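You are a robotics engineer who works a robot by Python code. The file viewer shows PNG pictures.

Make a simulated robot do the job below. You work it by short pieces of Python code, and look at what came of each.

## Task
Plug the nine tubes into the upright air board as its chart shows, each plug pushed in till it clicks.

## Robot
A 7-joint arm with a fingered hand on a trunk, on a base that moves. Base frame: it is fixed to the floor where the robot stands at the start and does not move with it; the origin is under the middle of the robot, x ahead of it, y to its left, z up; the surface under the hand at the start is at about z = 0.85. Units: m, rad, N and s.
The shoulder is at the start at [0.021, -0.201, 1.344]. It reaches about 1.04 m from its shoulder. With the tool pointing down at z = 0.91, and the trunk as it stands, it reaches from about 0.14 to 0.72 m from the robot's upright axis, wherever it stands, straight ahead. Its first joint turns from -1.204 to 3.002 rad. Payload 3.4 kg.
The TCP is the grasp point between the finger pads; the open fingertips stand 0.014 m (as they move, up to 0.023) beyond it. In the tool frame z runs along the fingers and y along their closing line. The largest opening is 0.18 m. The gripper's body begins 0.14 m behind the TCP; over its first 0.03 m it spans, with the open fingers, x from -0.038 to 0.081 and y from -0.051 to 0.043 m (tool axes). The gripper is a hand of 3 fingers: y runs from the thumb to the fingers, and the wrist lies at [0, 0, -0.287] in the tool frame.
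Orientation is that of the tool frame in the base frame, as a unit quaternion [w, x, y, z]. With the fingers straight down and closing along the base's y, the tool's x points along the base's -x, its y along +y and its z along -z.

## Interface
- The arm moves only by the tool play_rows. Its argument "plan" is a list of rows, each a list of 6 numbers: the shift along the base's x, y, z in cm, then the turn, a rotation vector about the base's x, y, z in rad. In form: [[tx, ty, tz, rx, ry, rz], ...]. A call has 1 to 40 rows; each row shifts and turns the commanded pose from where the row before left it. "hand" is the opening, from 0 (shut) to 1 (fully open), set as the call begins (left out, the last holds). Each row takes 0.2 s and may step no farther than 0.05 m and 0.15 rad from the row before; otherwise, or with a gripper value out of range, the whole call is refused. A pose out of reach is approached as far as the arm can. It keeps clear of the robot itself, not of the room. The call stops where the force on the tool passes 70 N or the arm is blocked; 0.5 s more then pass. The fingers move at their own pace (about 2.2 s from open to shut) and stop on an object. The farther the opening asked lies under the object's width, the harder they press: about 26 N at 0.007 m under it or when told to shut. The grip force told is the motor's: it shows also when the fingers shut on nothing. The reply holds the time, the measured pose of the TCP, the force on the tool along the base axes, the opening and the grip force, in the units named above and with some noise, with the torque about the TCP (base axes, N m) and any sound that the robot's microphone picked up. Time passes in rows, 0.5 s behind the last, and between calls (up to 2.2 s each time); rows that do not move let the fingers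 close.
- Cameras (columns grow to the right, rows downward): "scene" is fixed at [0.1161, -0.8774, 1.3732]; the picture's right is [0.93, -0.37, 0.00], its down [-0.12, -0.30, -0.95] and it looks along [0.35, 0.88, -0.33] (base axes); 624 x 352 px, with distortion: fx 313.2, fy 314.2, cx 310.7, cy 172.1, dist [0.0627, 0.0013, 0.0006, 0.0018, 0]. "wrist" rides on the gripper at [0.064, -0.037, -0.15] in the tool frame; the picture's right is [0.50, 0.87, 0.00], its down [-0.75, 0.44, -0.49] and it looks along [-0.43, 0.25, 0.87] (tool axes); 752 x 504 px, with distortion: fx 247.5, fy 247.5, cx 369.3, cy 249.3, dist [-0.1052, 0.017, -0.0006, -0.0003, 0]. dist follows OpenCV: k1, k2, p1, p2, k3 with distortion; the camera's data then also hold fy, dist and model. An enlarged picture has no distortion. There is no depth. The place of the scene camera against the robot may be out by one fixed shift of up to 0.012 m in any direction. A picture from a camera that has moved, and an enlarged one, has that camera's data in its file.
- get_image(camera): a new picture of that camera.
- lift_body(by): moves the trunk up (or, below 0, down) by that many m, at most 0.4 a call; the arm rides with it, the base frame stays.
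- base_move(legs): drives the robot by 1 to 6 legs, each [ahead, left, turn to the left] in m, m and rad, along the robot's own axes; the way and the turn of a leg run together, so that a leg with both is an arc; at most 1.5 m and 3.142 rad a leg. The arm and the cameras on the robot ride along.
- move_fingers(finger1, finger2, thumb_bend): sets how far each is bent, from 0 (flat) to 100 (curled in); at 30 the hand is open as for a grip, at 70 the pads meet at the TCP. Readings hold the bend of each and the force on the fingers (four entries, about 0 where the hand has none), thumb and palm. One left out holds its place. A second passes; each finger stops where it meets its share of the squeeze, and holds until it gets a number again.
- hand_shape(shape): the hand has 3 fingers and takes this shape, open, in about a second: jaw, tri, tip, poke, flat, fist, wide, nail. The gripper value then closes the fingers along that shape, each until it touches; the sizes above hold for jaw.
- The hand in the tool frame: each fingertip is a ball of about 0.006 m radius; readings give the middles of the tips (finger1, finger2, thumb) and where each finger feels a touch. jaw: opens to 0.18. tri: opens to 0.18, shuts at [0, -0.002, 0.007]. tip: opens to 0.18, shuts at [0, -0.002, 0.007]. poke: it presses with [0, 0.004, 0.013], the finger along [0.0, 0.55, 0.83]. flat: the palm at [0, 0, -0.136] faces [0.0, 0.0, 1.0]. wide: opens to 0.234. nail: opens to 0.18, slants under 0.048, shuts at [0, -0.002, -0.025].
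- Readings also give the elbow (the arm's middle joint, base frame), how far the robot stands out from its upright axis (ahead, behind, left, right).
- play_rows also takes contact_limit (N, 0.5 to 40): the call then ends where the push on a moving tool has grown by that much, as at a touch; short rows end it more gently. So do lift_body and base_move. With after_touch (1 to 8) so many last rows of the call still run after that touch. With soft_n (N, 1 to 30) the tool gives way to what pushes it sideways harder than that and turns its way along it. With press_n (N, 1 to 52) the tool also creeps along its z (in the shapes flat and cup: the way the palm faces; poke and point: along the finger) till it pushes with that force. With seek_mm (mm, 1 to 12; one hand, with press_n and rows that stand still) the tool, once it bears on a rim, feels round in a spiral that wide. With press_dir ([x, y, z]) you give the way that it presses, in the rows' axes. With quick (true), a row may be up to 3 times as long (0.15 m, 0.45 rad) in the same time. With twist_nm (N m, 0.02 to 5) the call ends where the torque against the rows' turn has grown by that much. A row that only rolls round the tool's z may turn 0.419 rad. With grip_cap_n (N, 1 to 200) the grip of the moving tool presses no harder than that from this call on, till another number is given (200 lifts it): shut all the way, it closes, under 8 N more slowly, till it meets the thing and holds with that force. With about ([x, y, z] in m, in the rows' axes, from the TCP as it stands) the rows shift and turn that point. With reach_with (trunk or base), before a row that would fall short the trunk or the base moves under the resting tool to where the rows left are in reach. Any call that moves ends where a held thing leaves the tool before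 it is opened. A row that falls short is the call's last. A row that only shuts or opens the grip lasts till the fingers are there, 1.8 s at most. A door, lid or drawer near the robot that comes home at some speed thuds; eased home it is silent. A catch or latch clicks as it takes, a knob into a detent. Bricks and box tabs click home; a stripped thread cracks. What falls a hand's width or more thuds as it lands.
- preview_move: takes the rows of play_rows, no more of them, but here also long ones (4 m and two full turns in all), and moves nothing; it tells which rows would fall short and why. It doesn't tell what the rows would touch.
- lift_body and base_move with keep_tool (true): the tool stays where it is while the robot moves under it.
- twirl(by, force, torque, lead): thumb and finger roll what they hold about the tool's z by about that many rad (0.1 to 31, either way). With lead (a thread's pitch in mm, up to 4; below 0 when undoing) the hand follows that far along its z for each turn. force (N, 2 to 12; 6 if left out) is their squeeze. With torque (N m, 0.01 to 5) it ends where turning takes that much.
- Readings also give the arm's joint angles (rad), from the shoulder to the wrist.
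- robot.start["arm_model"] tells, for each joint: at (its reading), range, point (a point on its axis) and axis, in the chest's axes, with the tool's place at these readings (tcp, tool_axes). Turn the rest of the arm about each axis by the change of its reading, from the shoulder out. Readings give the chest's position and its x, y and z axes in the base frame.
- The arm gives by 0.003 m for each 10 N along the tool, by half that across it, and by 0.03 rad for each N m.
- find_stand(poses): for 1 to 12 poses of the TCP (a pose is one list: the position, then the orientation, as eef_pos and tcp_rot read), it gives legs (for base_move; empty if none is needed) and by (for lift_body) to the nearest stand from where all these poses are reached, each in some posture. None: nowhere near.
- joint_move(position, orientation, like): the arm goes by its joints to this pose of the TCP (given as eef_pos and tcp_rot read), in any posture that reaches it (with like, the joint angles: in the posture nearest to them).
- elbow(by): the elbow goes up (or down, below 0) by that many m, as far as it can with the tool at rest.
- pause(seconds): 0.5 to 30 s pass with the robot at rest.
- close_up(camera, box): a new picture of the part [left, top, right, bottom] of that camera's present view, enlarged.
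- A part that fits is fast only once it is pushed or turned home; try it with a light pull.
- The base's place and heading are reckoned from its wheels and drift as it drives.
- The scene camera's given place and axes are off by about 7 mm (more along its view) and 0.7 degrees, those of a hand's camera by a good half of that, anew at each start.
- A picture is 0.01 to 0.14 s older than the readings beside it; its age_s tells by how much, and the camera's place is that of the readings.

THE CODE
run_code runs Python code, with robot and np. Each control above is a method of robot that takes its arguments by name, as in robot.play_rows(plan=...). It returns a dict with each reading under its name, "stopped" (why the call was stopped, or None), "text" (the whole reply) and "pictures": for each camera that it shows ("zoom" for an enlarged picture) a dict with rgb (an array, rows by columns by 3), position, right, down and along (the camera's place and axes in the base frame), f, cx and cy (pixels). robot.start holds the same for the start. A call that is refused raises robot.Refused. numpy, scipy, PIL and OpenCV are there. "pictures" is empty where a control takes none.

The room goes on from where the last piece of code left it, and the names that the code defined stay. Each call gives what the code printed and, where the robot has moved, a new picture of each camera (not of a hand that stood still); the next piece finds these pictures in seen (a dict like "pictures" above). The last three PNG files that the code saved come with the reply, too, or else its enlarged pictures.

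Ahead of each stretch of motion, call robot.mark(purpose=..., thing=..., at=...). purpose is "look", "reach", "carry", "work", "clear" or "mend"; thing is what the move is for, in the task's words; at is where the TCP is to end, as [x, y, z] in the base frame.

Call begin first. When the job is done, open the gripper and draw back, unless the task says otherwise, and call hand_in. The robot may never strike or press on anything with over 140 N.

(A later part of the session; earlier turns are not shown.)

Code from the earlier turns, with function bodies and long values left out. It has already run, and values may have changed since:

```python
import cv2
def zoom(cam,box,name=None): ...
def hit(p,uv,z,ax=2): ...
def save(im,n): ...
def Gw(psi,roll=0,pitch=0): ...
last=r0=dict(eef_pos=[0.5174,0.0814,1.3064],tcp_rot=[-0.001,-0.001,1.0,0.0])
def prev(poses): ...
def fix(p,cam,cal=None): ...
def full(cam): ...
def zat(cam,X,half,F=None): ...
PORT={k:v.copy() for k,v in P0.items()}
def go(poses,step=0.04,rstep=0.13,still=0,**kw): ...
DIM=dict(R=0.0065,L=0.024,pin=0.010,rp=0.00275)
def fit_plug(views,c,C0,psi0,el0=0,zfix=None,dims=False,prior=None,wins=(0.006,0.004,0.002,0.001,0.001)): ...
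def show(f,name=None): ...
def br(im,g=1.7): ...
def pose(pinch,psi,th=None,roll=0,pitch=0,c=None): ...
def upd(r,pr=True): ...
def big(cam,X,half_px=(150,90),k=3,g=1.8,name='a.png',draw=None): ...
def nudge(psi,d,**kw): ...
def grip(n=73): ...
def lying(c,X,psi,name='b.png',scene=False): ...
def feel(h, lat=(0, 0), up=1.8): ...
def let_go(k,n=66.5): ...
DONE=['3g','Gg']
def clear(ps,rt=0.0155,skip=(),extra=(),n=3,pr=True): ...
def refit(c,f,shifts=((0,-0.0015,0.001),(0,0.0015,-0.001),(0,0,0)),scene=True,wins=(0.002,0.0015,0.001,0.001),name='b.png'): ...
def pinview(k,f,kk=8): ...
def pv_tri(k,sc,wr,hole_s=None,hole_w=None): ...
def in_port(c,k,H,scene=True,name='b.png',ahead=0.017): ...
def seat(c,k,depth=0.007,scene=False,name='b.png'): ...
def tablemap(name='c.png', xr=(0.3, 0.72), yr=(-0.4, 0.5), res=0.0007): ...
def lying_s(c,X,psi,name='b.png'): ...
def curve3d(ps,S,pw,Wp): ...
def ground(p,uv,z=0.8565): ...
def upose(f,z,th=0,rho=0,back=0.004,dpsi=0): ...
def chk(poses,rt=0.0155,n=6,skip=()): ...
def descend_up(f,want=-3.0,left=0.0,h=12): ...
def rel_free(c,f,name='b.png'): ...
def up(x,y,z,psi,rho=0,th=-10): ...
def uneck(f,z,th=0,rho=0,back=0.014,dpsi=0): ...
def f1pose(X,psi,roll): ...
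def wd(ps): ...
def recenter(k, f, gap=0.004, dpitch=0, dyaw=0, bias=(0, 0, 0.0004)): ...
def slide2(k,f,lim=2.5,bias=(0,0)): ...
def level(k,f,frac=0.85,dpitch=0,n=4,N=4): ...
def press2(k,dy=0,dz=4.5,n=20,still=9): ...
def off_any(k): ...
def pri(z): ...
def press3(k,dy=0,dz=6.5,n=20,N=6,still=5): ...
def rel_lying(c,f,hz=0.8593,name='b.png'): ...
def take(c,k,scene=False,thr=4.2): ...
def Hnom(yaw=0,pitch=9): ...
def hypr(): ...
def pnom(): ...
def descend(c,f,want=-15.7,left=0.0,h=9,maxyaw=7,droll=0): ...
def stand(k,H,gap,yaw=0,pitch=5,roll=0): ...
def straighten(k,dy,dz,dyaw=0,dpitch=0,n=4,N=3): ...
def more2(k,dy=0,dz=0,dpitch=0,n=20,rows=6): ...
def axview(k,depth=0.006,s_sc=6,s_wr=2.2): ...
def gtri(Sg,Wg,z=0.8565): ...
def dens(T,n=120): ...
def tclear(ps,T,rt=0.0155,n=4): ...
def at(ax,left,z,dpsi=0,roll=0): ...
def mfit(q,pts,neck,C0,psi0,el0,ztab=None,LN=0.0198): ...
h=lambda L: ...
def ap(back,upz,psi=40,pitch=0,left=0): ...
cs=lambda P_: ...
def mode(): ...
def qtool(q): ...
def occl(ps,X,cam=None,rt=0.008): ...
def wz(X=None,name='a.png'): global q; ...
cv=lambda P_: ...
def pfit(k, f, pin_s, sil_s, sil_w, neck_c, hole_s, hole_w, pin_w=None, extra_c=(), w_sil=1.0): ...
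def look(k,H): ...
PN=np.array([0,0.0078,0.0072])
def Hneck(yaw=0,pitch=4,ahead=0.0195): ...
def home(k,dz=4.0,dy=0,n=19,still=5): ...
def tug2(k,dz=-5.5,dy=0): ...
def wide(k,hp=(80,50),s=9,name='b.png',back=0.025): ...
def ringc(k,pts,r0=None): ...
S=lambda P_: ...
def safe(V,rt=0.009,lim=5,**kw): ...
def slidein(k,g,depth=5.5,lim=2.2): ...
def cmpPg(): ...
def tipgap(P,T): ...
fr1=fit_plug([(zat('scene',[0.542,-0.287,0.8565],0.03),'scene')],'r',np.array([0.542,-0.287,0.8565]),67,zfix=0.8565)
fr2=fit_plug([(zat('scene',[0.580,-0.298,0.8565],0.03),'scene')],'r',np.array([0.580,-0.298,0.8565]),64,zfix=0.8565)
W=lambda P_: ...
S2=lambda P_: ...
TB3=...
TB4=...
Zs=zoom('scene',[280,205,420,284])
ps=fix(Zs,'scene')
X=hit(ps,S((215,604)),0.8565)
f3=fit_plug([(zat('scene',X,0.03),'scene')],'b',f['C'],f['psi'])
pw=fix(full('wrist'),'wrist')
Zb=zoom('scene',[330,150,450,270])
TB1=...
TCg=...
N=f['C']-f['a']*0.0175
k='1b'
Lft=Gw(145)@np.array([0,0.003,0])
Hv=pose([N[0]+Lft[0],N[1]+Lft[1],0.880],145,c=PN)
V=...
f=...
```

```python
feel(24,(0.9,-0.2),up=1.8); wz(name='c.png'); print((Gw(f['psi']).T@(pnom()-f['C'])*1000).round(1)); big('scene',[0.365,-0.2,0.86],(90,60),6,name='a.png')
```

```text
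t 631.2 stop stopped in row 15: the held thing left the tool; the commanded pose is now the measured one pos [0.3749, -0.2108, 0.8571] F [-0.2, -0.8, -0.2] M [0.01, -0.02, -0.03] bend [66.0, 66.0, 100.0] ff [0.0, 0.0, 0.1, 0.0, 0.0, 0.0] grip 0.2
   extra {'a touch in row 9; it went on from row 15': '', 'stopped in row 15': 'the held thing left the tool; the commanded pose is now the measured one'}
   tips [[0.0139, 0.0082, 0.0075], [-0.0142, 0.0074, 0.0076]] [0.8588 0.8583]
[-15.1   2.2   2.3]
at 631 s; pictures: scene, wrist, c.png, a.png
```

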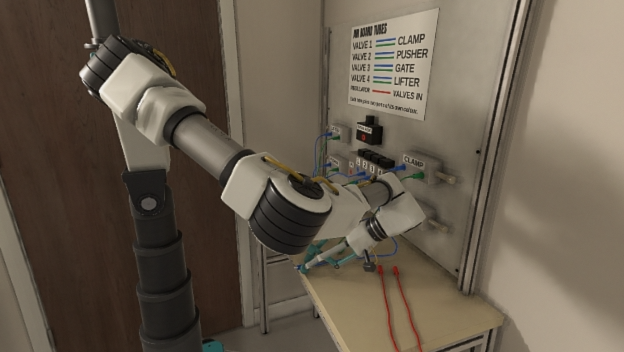

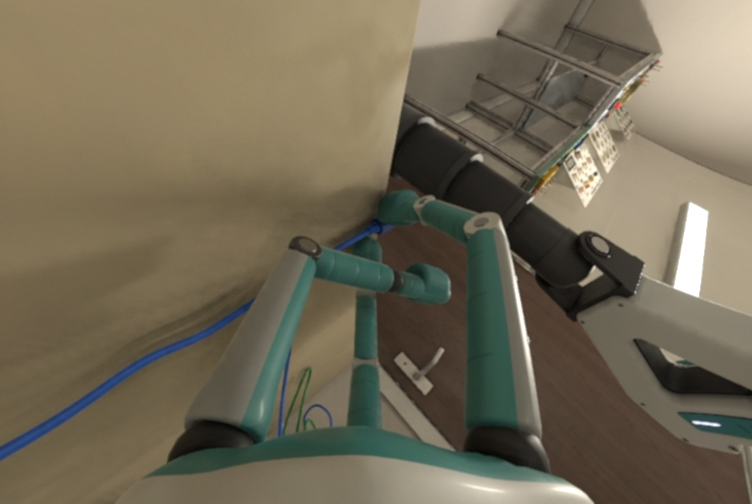

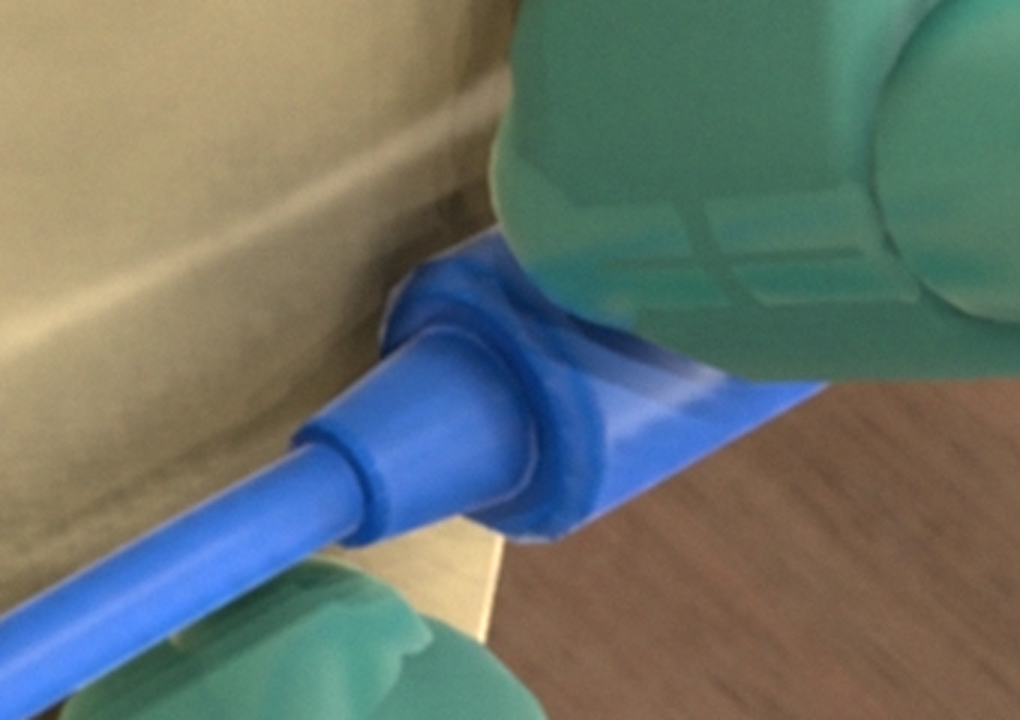

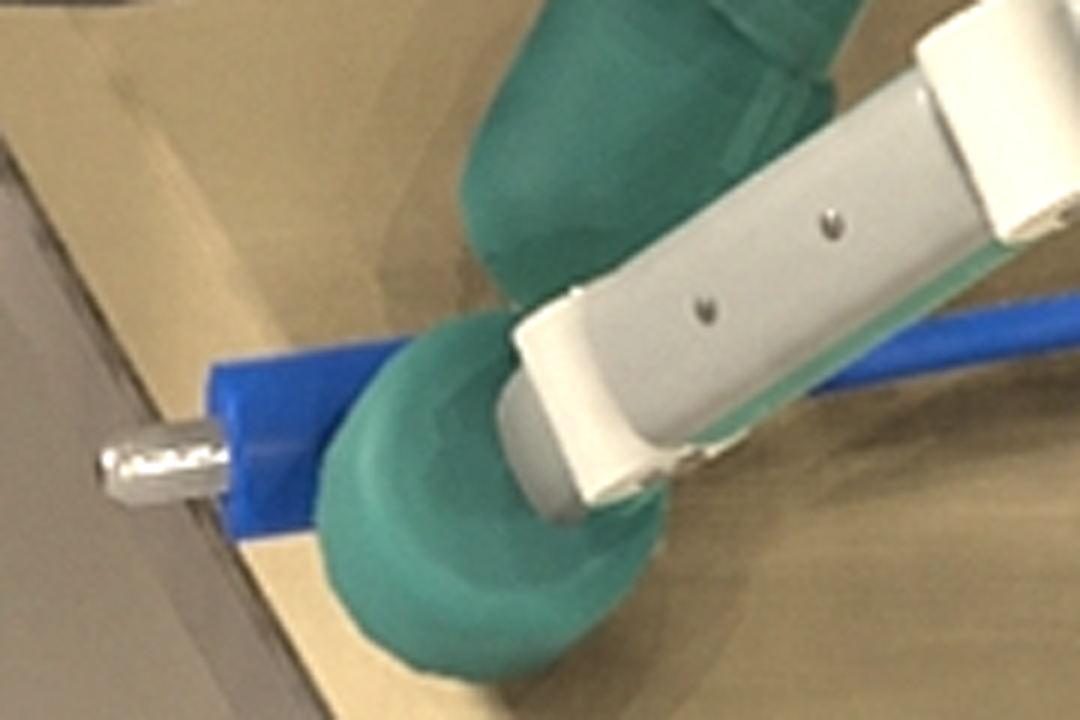

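```python
nudge(145,[-2.1,0.0,0.0]); wz(name='a.png')
ok=grip(73); mode(); wz(name='c.png'); big('scene',[0.365,-0.2,0.86],(90,60),6,name='b.png')
```

```text
t 632.0 stop None pos [0.3777, -0.211, 0.8575] F [0.3, -0.6, 0.5] M [0.03, -0.01, 0.01] bend [66.0, 66.0, 100.0] ff [0.0, 0.0, 0.1, 0.0, 0.0, 0.0] grip 0.0
t 633.0 stop None pos [0.3767, -0.2111, 0.8591] F [-0.37, 0.28, 1.9] M [0.01, 0.04, 0.01] bend [70.0, 70.0, 100.0] ff [5.3, 5.4, 0.0, 0.0, 0.1, 0.0] grip 5.4
   extra {'touch': [[0.0036, 0.0026, 0.0082], [-0.0039, 0.0022, 0.0082], None]}
   tips [[0.0074, 0.0028, 0.0062], [-0.0071, 0.0032, 0.0038]] [0.8564 0.8583]
   MODE ff [5.3, 5.4] sep 14.7 y 2.8 3.2 fw 2.1 up -2.5 lat 3.8
at 633 s; pictures: scene, wrist, a.png, c.png, b.png
```

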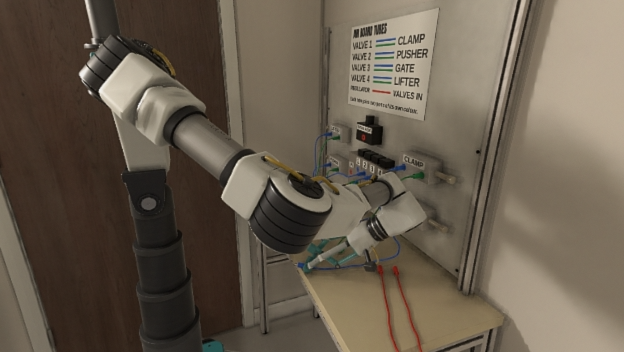

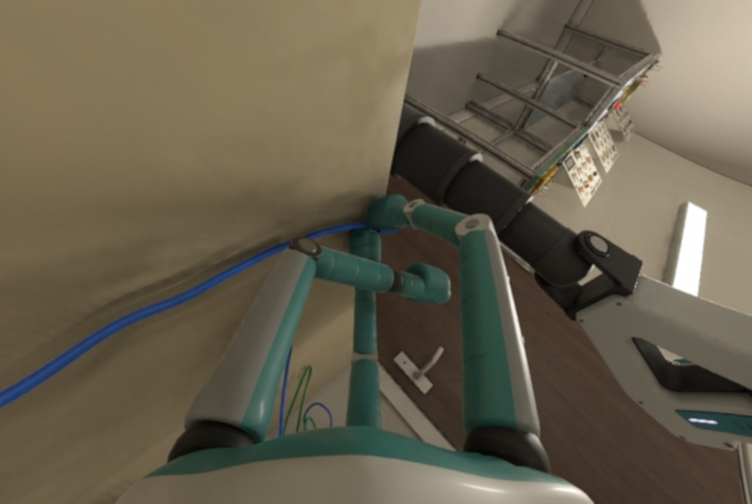

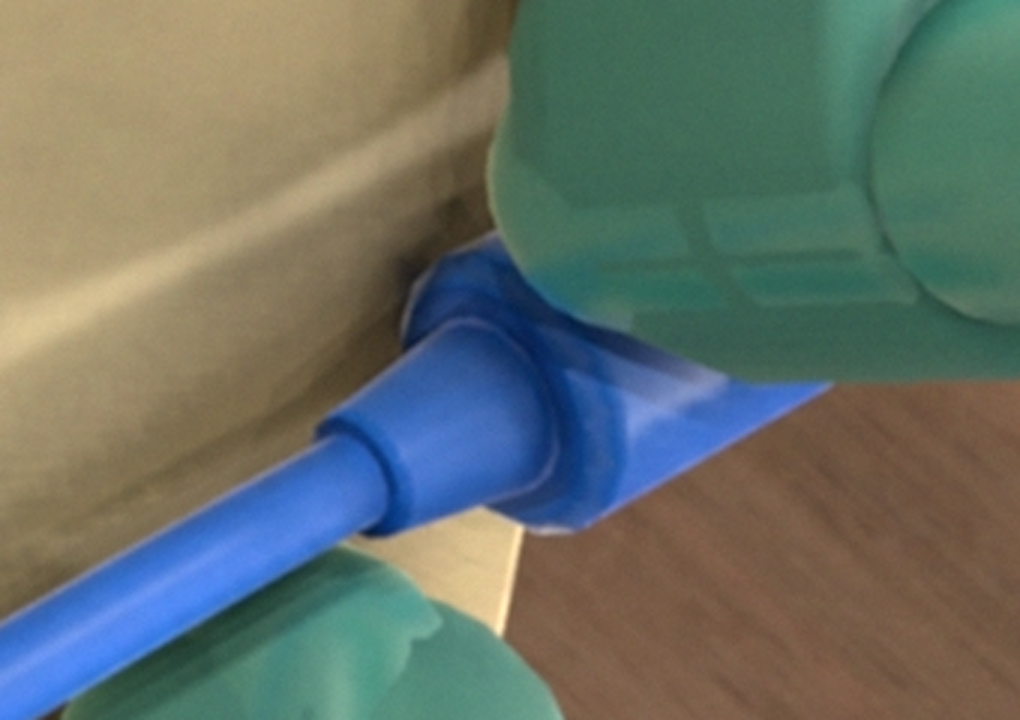

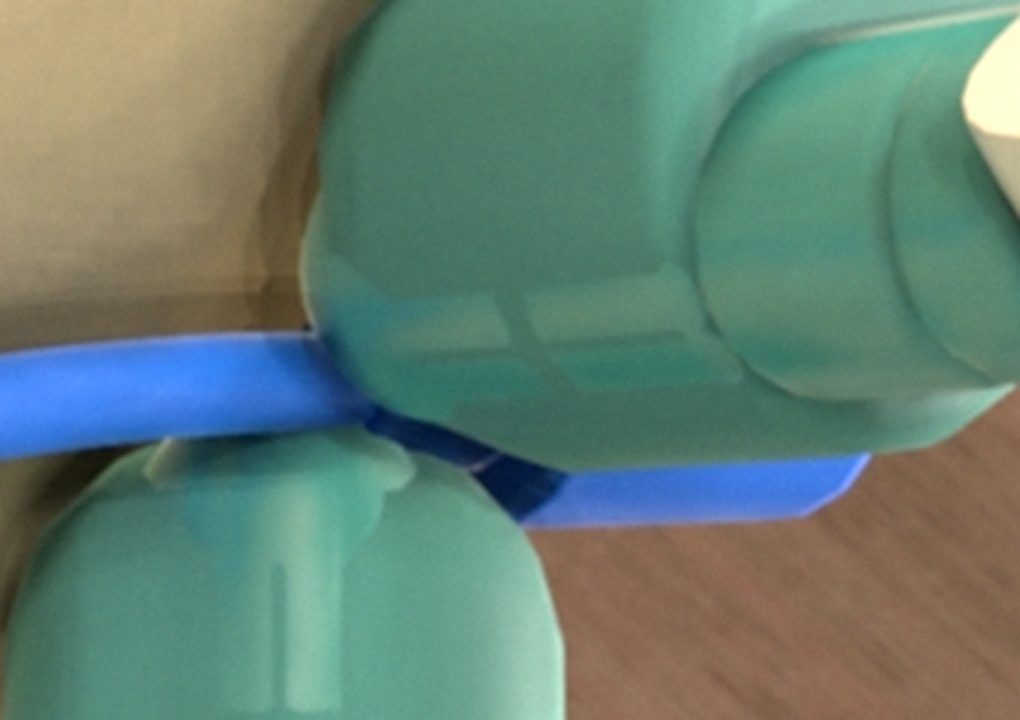

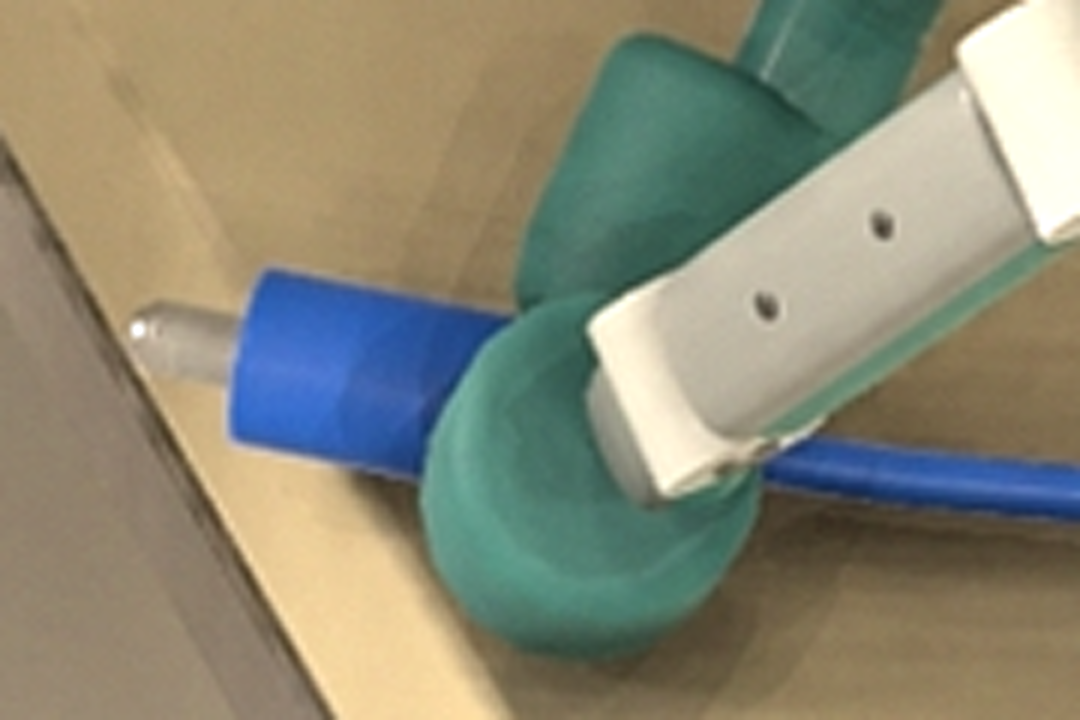

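```python
robot.mark(purpose='carry',thing='blue tube plug to VALVE 1 blue port',at=[0.598,0.044,1.024])
upd(robot.play_rows(plan=[[0,0,0.25,0,0,0],[0.05,0,0.5,0,0,-0.02],[0.15,0,0.7,0,0,-0.04]],grip_cap_n=12)); mode(); wz(name='c.png')
H=Hneck(0,3)
V=[pose([0.38,-0.2,0.905],130,c=PN),pose([0.41,-0.17,0.98],104,c=PN),pose([0.46,-0.11,1.05],76,c=PN),pose([0.52,-0.03,1.07],52,c=PN),pose([0.555,0.02,1.06],27,c=PN),pose([0.578,0.044,1.042],8,pitch=2,c=PN),stand(k,H,0.018,1,4),stand(k,H,0.010,0,4)]
V[-2]=(V[-2][0]+[0,0,0.006],V[-2][1])
for P in V: print(wd(P),[x[:2] for x in tclear(P,TB3,rt=0.009,n=1)+tclear(P,TB4,rt=0.009,n=1)+tclear(P,TCg,n=1)])
print(safe(V))
```

```text
t 634.2 stop None pos [0.3793, -0.2121, 0.8726] F [0.5, -0.8, -0.1] M [0.02, 0.0, 0.0] bend [70.0, 70.0, 100.0] ff [4.6, 4.3, 0.0, 0.1, 0.0, 0.0] grip 4.6
   extra {'touch': [[0.0025, 0.0025, 0.0067], [-0.003, 0.0011, 0.0075], None]}
   MODE ff [4.6, 4.3] sep 14.7 y 2.8 3.2 fw 0.8 up -2.3 lat 2.8
0.595 [('f2prox', 251), ('f2prox', 178), ('wrist', 68)]
0.518 [('f2mid', 232), ('f2mid', 162), ('f2prox', 86)]
0.421 [('f2thim', 168), ('f2thim', 108), ('f2prox', 113)]
0.37 [('f2thim', 90), ('f2thim', 63), ('thprox', 162)]
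0.365 [('f2thim', 50), ('f2thim', 57), ('f2prox', 201)]
0.415 [('f1dist', 23), ('f2thim', 56), ('f2thim', 221)]
0.447 [('f2dist', 9), ('f2thim', 58), ('f2thim', 217)]
0.458 [('f2thim', 5), ('thprox', 52), ('f2thim', 216)]
   clearance per leg [42, 73, 93, 70, 42, 29, 20, 16] | every row is in reach
True
at 634 s; pictures: scene, wrist, c.png
```

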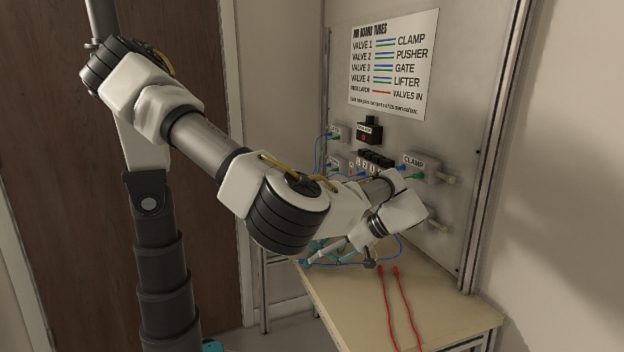

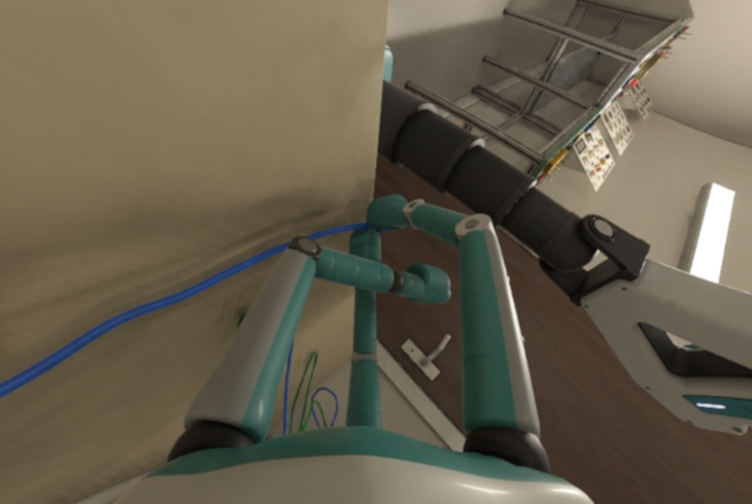

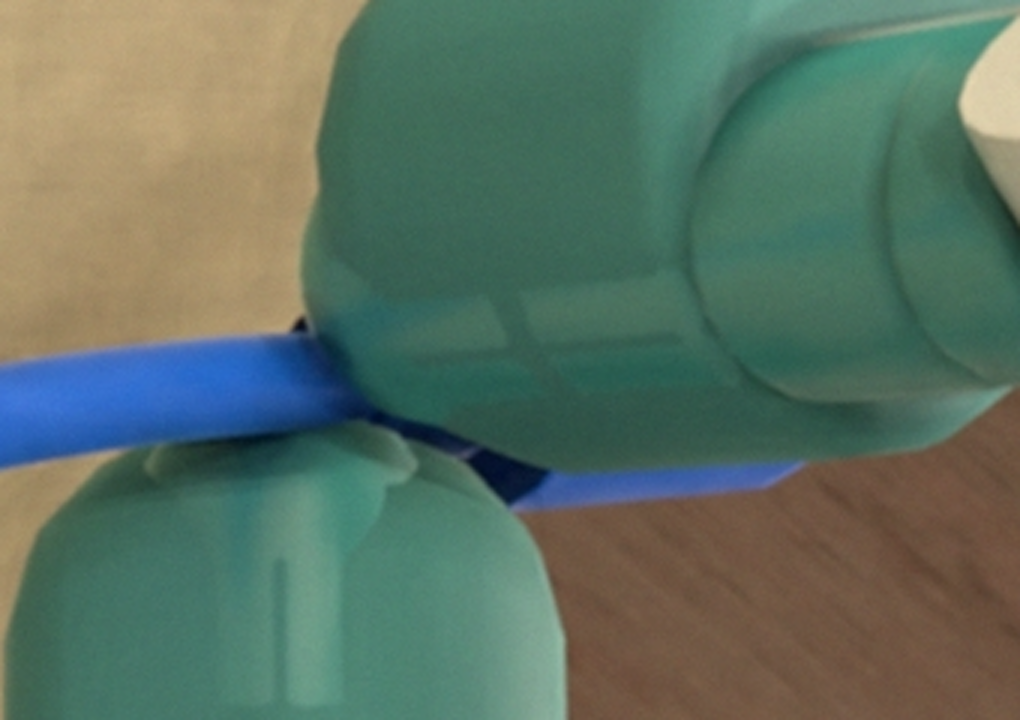

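```python
r=go(V,step=0.03,rstep=0.11,still=1); mode(); print(last['elbow'])
if not r['stopped']: f=look(k,H)
```

```text
t 639.5 stop None pos [0.5908, 0.0428, 1.0247] F [-0.1, 0.4, -0.5] M [0.0, 0.01, -0.01] bend [70.0, 70.0, 100.0] ff [3.9, 3.6, 0.1, 0.0, 0.0, 0.0] grip 4.1
   extra {'touch': [[0.0028, 0.0021, 0.0078], [-0.0015, 0.002, 0.0074], None]}
   err mm [-2.8 -0.8  0.4] deg [-0.07  0.29 -0.16] q [0.745, 0.251, -1.225, 2.028, 0.03, -1.775, 1.243]
   MODE ff [3.9, 3.6] sep 14.6 y 3.0 2.7 fw 1.0 up -1.9 lat 2.1
[0.2855, -0.2665, 1.0742]
   view offset mm [ 0.  -0.4  0.7] ['IN']
   predicted psi -0.2 el -1.3 ball-port [-15.5  -0.5  -0.5]
split at 720
at 640 s; pictures: scene, wrist, a.png, c.png
```

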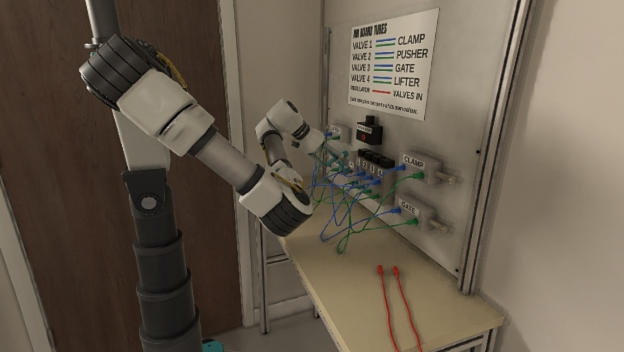

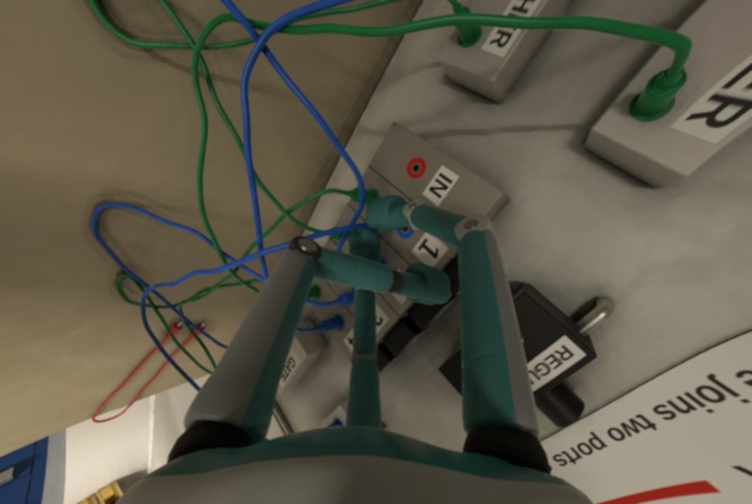

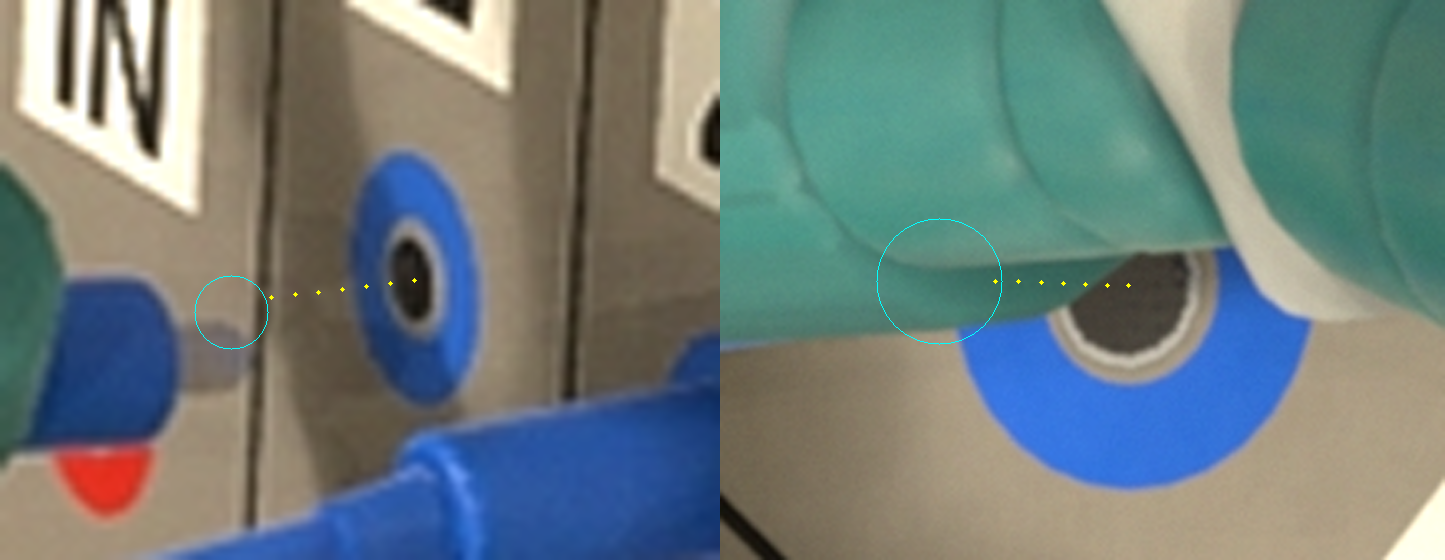

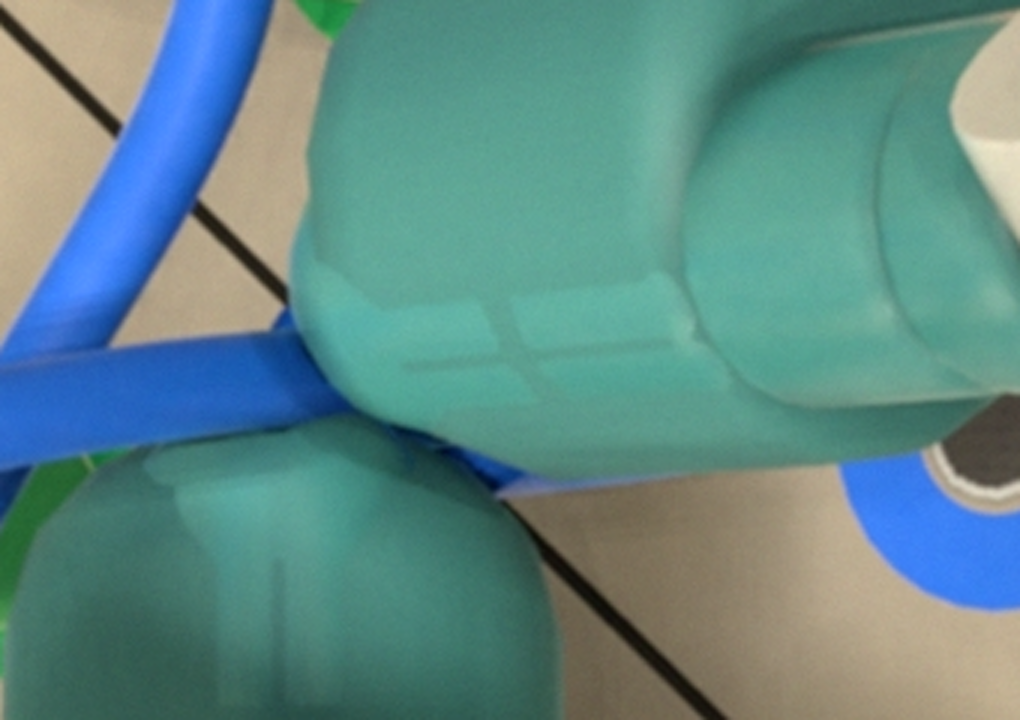

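```python
hw=ringc(k,[(958,335),(985,412),(1050,471),(1130,490),(1205,472),(1262,430),(1298,372),(1310,325)],r0=0.00915)
g=pfit(k,f,(214,357),[(68,279),(135,278),(160,295),(181,355),(172,410),(150,441),(30,446)],[(724,349),(790,341)],(300,372),(414,280),hw,
       extra_c=[(510,496),(560,491),(620,484),(660,478)]); hypr()
```

```text
ring r 9.15 off [ 0.  -0.3  0.3] res [ 0.17  0.21 -0.03 -0.17 -0.12  0.08  0.18  0.16  0.05] hole_w [1129.  295.]
   res [ 0.3 -0.   0.9  0.9  0.  -0.4 -2.6  0.   0.4 -0.9 -0.3  0.1  0.   0.3 -1.2  1.  -0.4]
   psi 3.8 el -3.1 ball - port [-14.9   2.7  -4.9] neck(17)-pinch [ 3.8  1.2 -3.1]
hand yaw,pitch,roll [-0.2  4.3 -0.1]
at 640 s; pictures: none, as the robot has not moved
```

```python
recenter(k,g,gap=0.0035,dpitch=-4,dyaw=-3,bias=(0,0,0)); H=g['H']; mode(); print(last['joint angles']); f=look(k,H)
```

```text
t 640.6 stop None pos [0.598, 0.0436, 1.0268] F [-0.6, -0.2, -0.6] M [0.03, -0.02, 0.0] bend [70.0, 70.0, 100.0] ff [3.8, 3.6, 0.0, 0.1, 0.1, 0.1] grip 3.9
   extra {'touch': [[0.0029, 0.002, 0.0074], [-0.0017, 0.0019, 0.007], None]}
   MODE ff [3.8, 3.6] sep 14.6 y 3.0 2.7 fw 0.6 up -1.7 lat 2.3
[0.738, 0.243, -1.26, 1.991, -0.072, -1.754, 1.295]
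   view offset mm [ 0.  -1.   1.6] ['1g', 'IN']
   predicted psi 0.9 el 1.2 ball-port [-4.8 -0.5  0.3]
split at 720
at 641 s; pictures: scene, wrist, a.png, c.png
```

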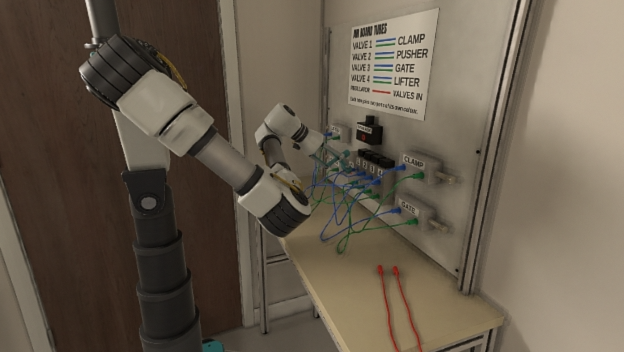

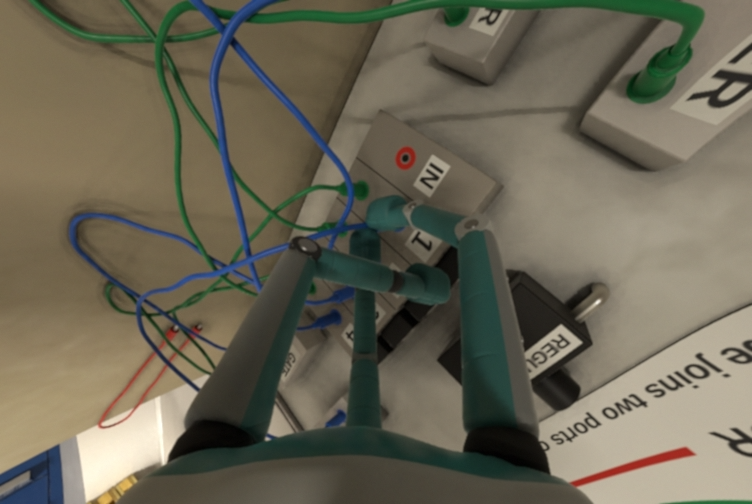

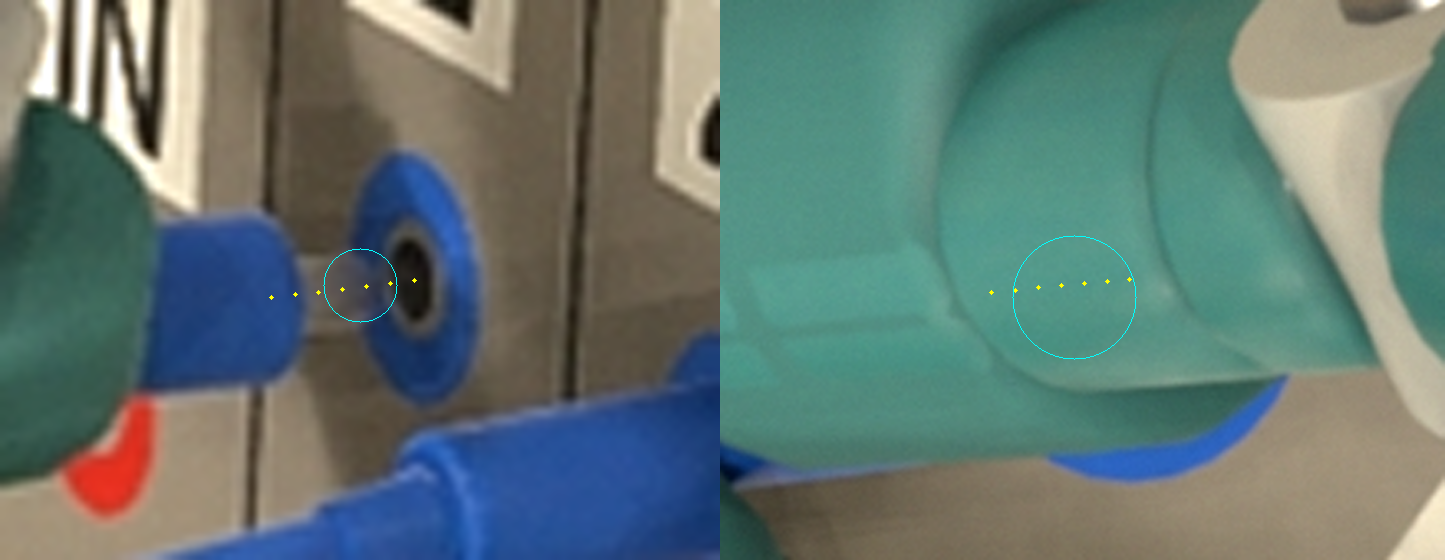

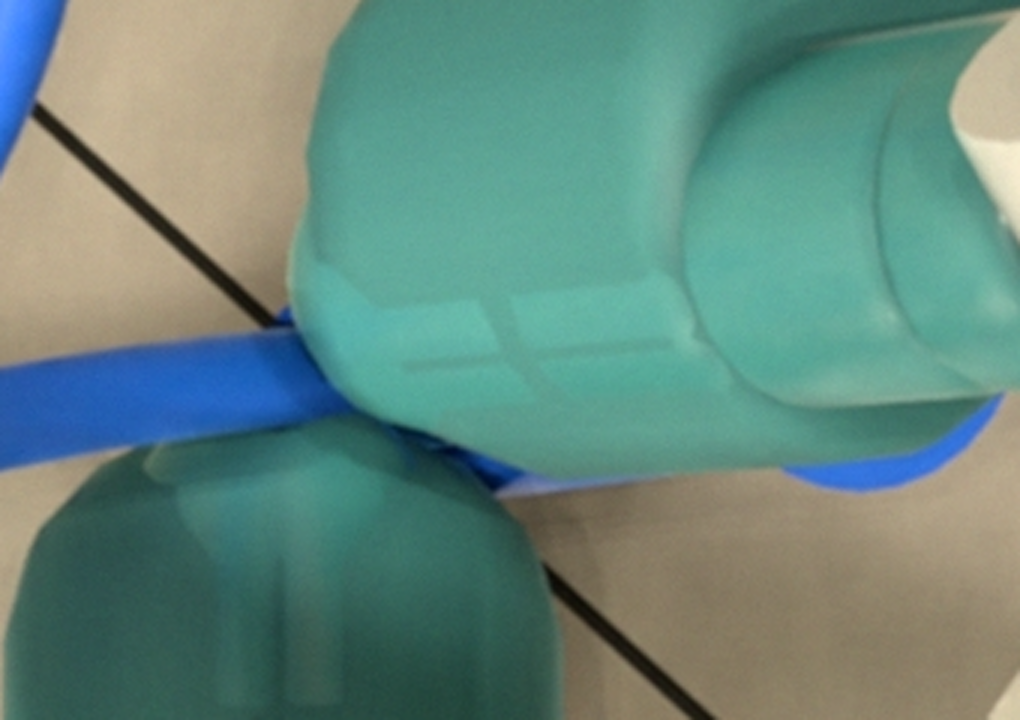

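```python
hw=ringc(k,[(1050,459),(1090,476),(1135,482),(1190,472),(1240,440),(1285,382)],r0=0.00915)
g=pfit(k,f,(355,291),[(163,222),(250,212),(280,230),(305,300),(297,350),(270,384),(145,392)],[(740,487),(820,478),(910,466)],(300,372),(414,280),hw,
       extra_c=[(510,496),(560,491),(620,484),(660,478)])
e=(g['tip']-g['a']*DIM['rp']-PORT[k])*1000
if np.hypot(e[1],e[2])<1.2: H=g['H']; r=slidein(k,g)
```

```text
ring r 9.15 off [ 0.  -0.  -0.2] res [-0.02 -0.01  0.01  0.05 -0.02 -0.02 -0.  ] hole_w [1125.  277.]
   res [ 0.4  0.3  0.4  0.5 -0.5 -0.3 -2.  -0.9 -0.4 -0.2 -0.4  0.1  0.5  0.4 -0.9 -1.1  0.9 -0.8]
   psi -0.2 el 0.2 ball - port [-5.7 -0.6  0.2] neck(17)-pinch [ 2.8  1.7 -2.7]
t 642.5 stop stopped in row 6: the force on the tool changed by as much as was asked; the commanded pose now lies on the row's line, as far along as the tool got pos [0.6047, 0.0441, 1.0269] F [0.1, -0.4, -0.4] M [-0.02, 0.03, 0.02] bend [70.0, 70.0, 100.0] ff [4.1, 3.9, 0.0, 0.0, 0.0, 0.1] grip 3.9
   extra {'touch': [[0.003, 0.0012, 0.0079], [-0.0017, 0.0015, 0.0069], None], 'stopped in row 6': "the force on the tool changed by as much as was asked; the commanded pose now lies on the row's line, as far along as the tool got"}
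   MODE ff [4.1, 3.9] sep 13.7 y 2.5 2.3 fw 1.0 up -2.2 lat 2.4
   view offset mm [0.  0.4 0.9] ['IN']
at 642 s; pictures: scene, wrist, a.png, b.png
```

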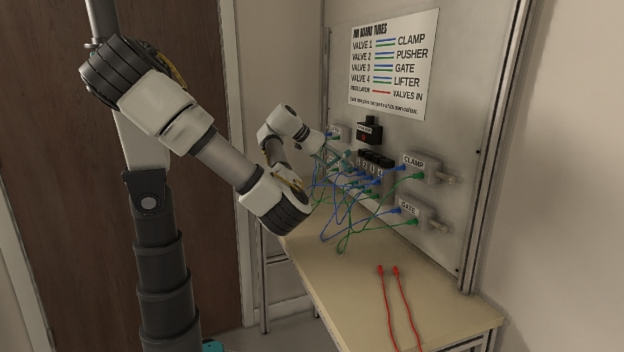

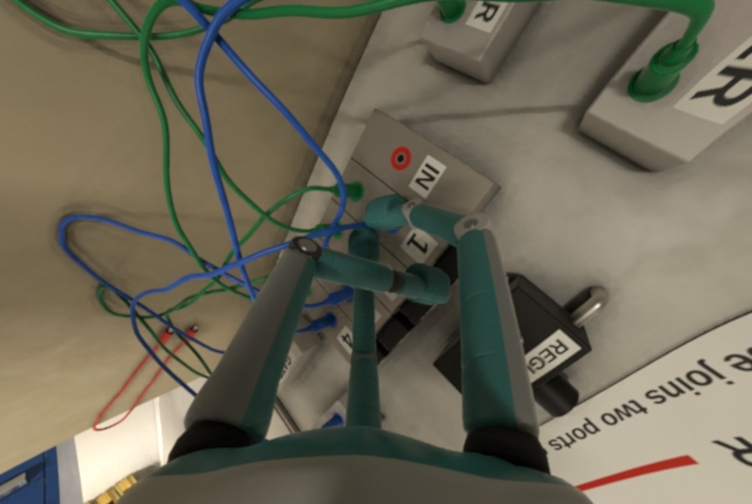

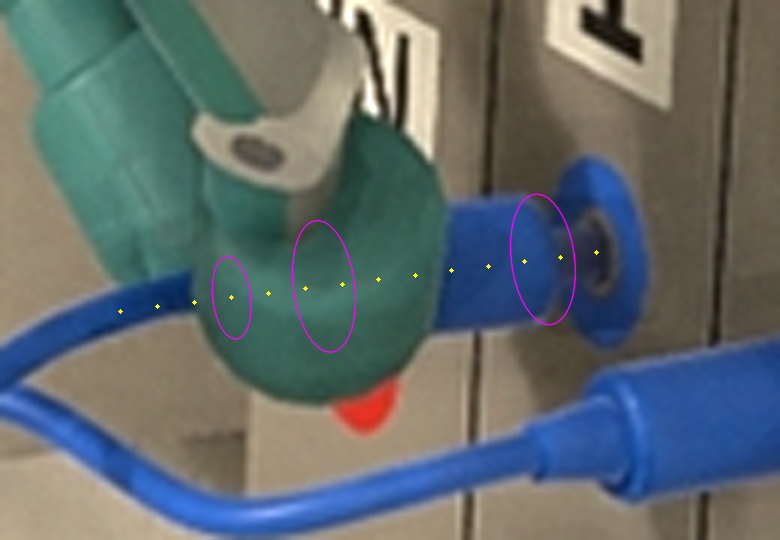

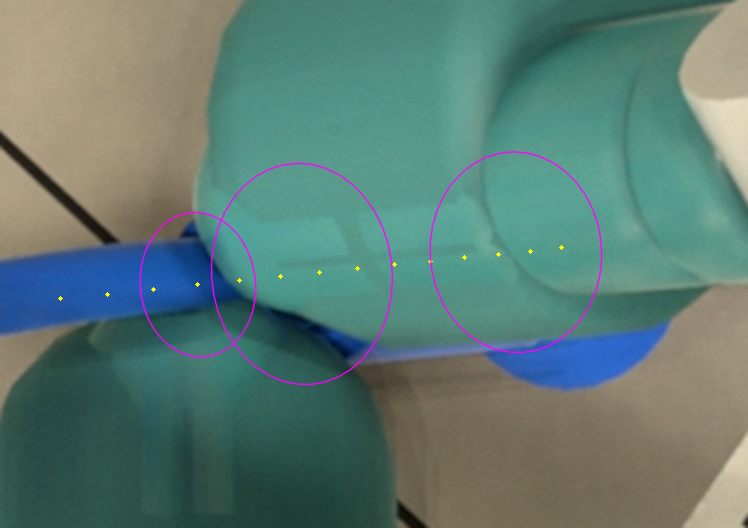

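```python
home(k,dz=2.2,dy=-1.3)
```

```text
t 645.0 stop None pos [0.6188, 0.0437, 1.0289] F [-11.82, 0.23, 0.3] M [-0.02, 0.11, 0.0] bend [71.0, 71.0, 100.0] ff [9.9, 9.5, 0.1, 0.0, 0.0, 0.1] grip 10.0
   extra {'touch': [[0.0037, -0.0037, 0.0084], [-0.0029, -0.004, 0.008], None], 'heard': 'snap'}
   MODE ff [9.9, 9.5] sep 12.9 y -5.2 -5.0 fw 4.8 up -2.4 lat 3.3
   HEARD snap [-32.2   0.    1.8]
   view offset mm [ 0.  -0.3  0.3] ['1g', 'IN', '3b']
at 645 s; pictures: scene, wrist, a.png, b.png
```

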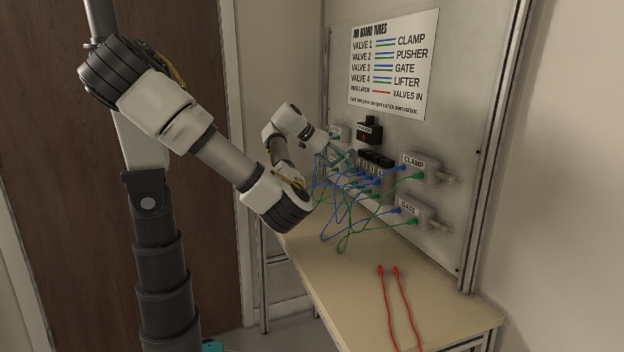

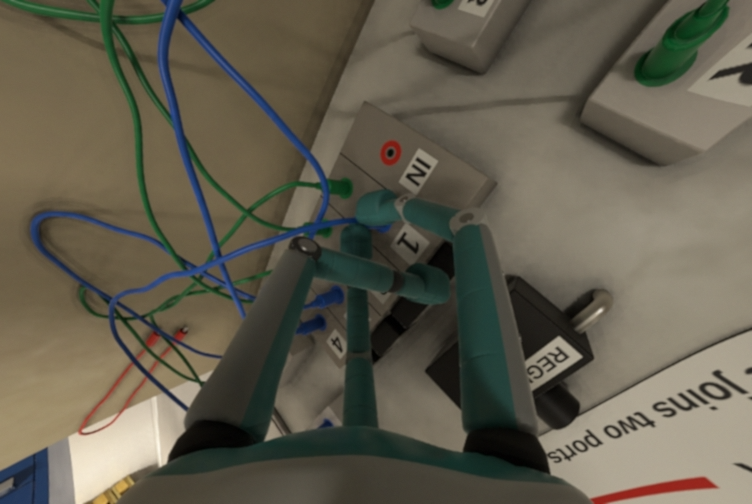

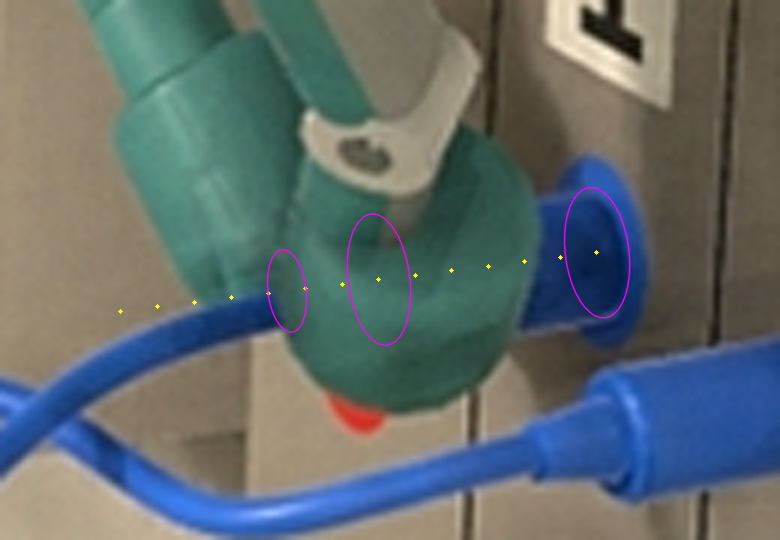

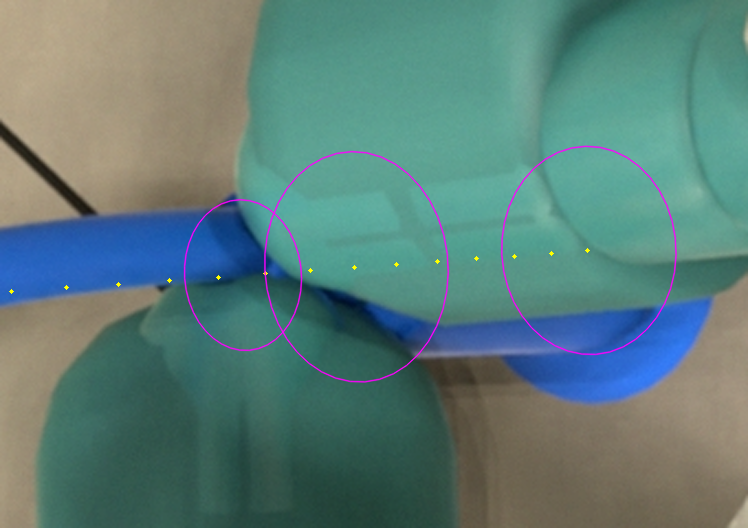

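```python
tug2(k,dz=-3.5); let_go(k); DONE.append(k); print(len(DONE),DONE)
Zb=zoom('scene',[300,130,450,352]); save(cv2.resize(br(Zb['rgb'],1.6),None,fx=2.6,fy=2.6,interpolation=cv2.INTER_CUBIC),'a.png')
Zs=zoom('scene',[300,140,450,280]); save(cv2.resize(br(Zs['rgb'],1.6),None,fx=2.6,fy=2.6,interpolation=cv2.INTER_CUBIC),'b.png')
Zw=zoom('wrist',[10,150,370,440]); save(cv2.resize(br(Zw['rgb'],1.8),None,fx=2,fy=2,interpolation=cv2.INTER_CUBIC),'c.png')
fr1=fit_plug([(zat('scene',fr1['C'],0.03),'scene')],'r',fr1['C'],64,zfix=0.8565); show(fr1)
fr2=fit_plug([(zat('scene',fr2['C'],0.03),'scene')],'r',fr2['C'],64,zfix=0.8565); show(fr2)
```

```text
t 646.4 stop stopped in row 5: the held thing left the tool; the commanded pose is now the measured one pos [0.6034, 0.0427, 1.0258] F [0.43, -0.08, 0.89] M [0.02, 0.01, 0.01] bend [71.0, 71.0, 100.0] ff [0.0, 0.0, 0.0, 0.1, 0.0, 0.0] grip 0.1
   extra {'stopped in row 5': 'the held thing left the tool; the commanded pose is now the measured one'}
   pinch-port [-39.7   0.3   3. ]
t 647.3 stop None pos [0.6039, 0.0427, 1.0259] F [-0.25, 0.04, 0.22] M [0.02, 0.0, -0.02] bend [66.0, 66.0, 100.0] ff [0.0, 0.0, 0.0, 0.1, 0.1, 0.1] grip 0.2
16 ['3g', 'Gg', '1g', 'Cg', 'Gb', '3b', '2g', 'Pg', '4g', 'Lg', '2b', 'Pb', '4b', 'Lb', 'Cb', '1b']
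C [ 0.5438 -0.2822  0.8565] psi 64.2 el -0.1 R 6.38 L 24.00 n [112] inl 99 sd [0.04 0.06 0.02] [0.2 0.1]
C [ 0.5796 -0.2993  0.8565] psi 64.1 el -0.0 R 6.39 L 24.00 n [112] inl 102 sd [0.04 0.06 0.02] [0.2 0.1]
at 647 s; pictures: scene, wrist, a.png, b.png, c.png
```

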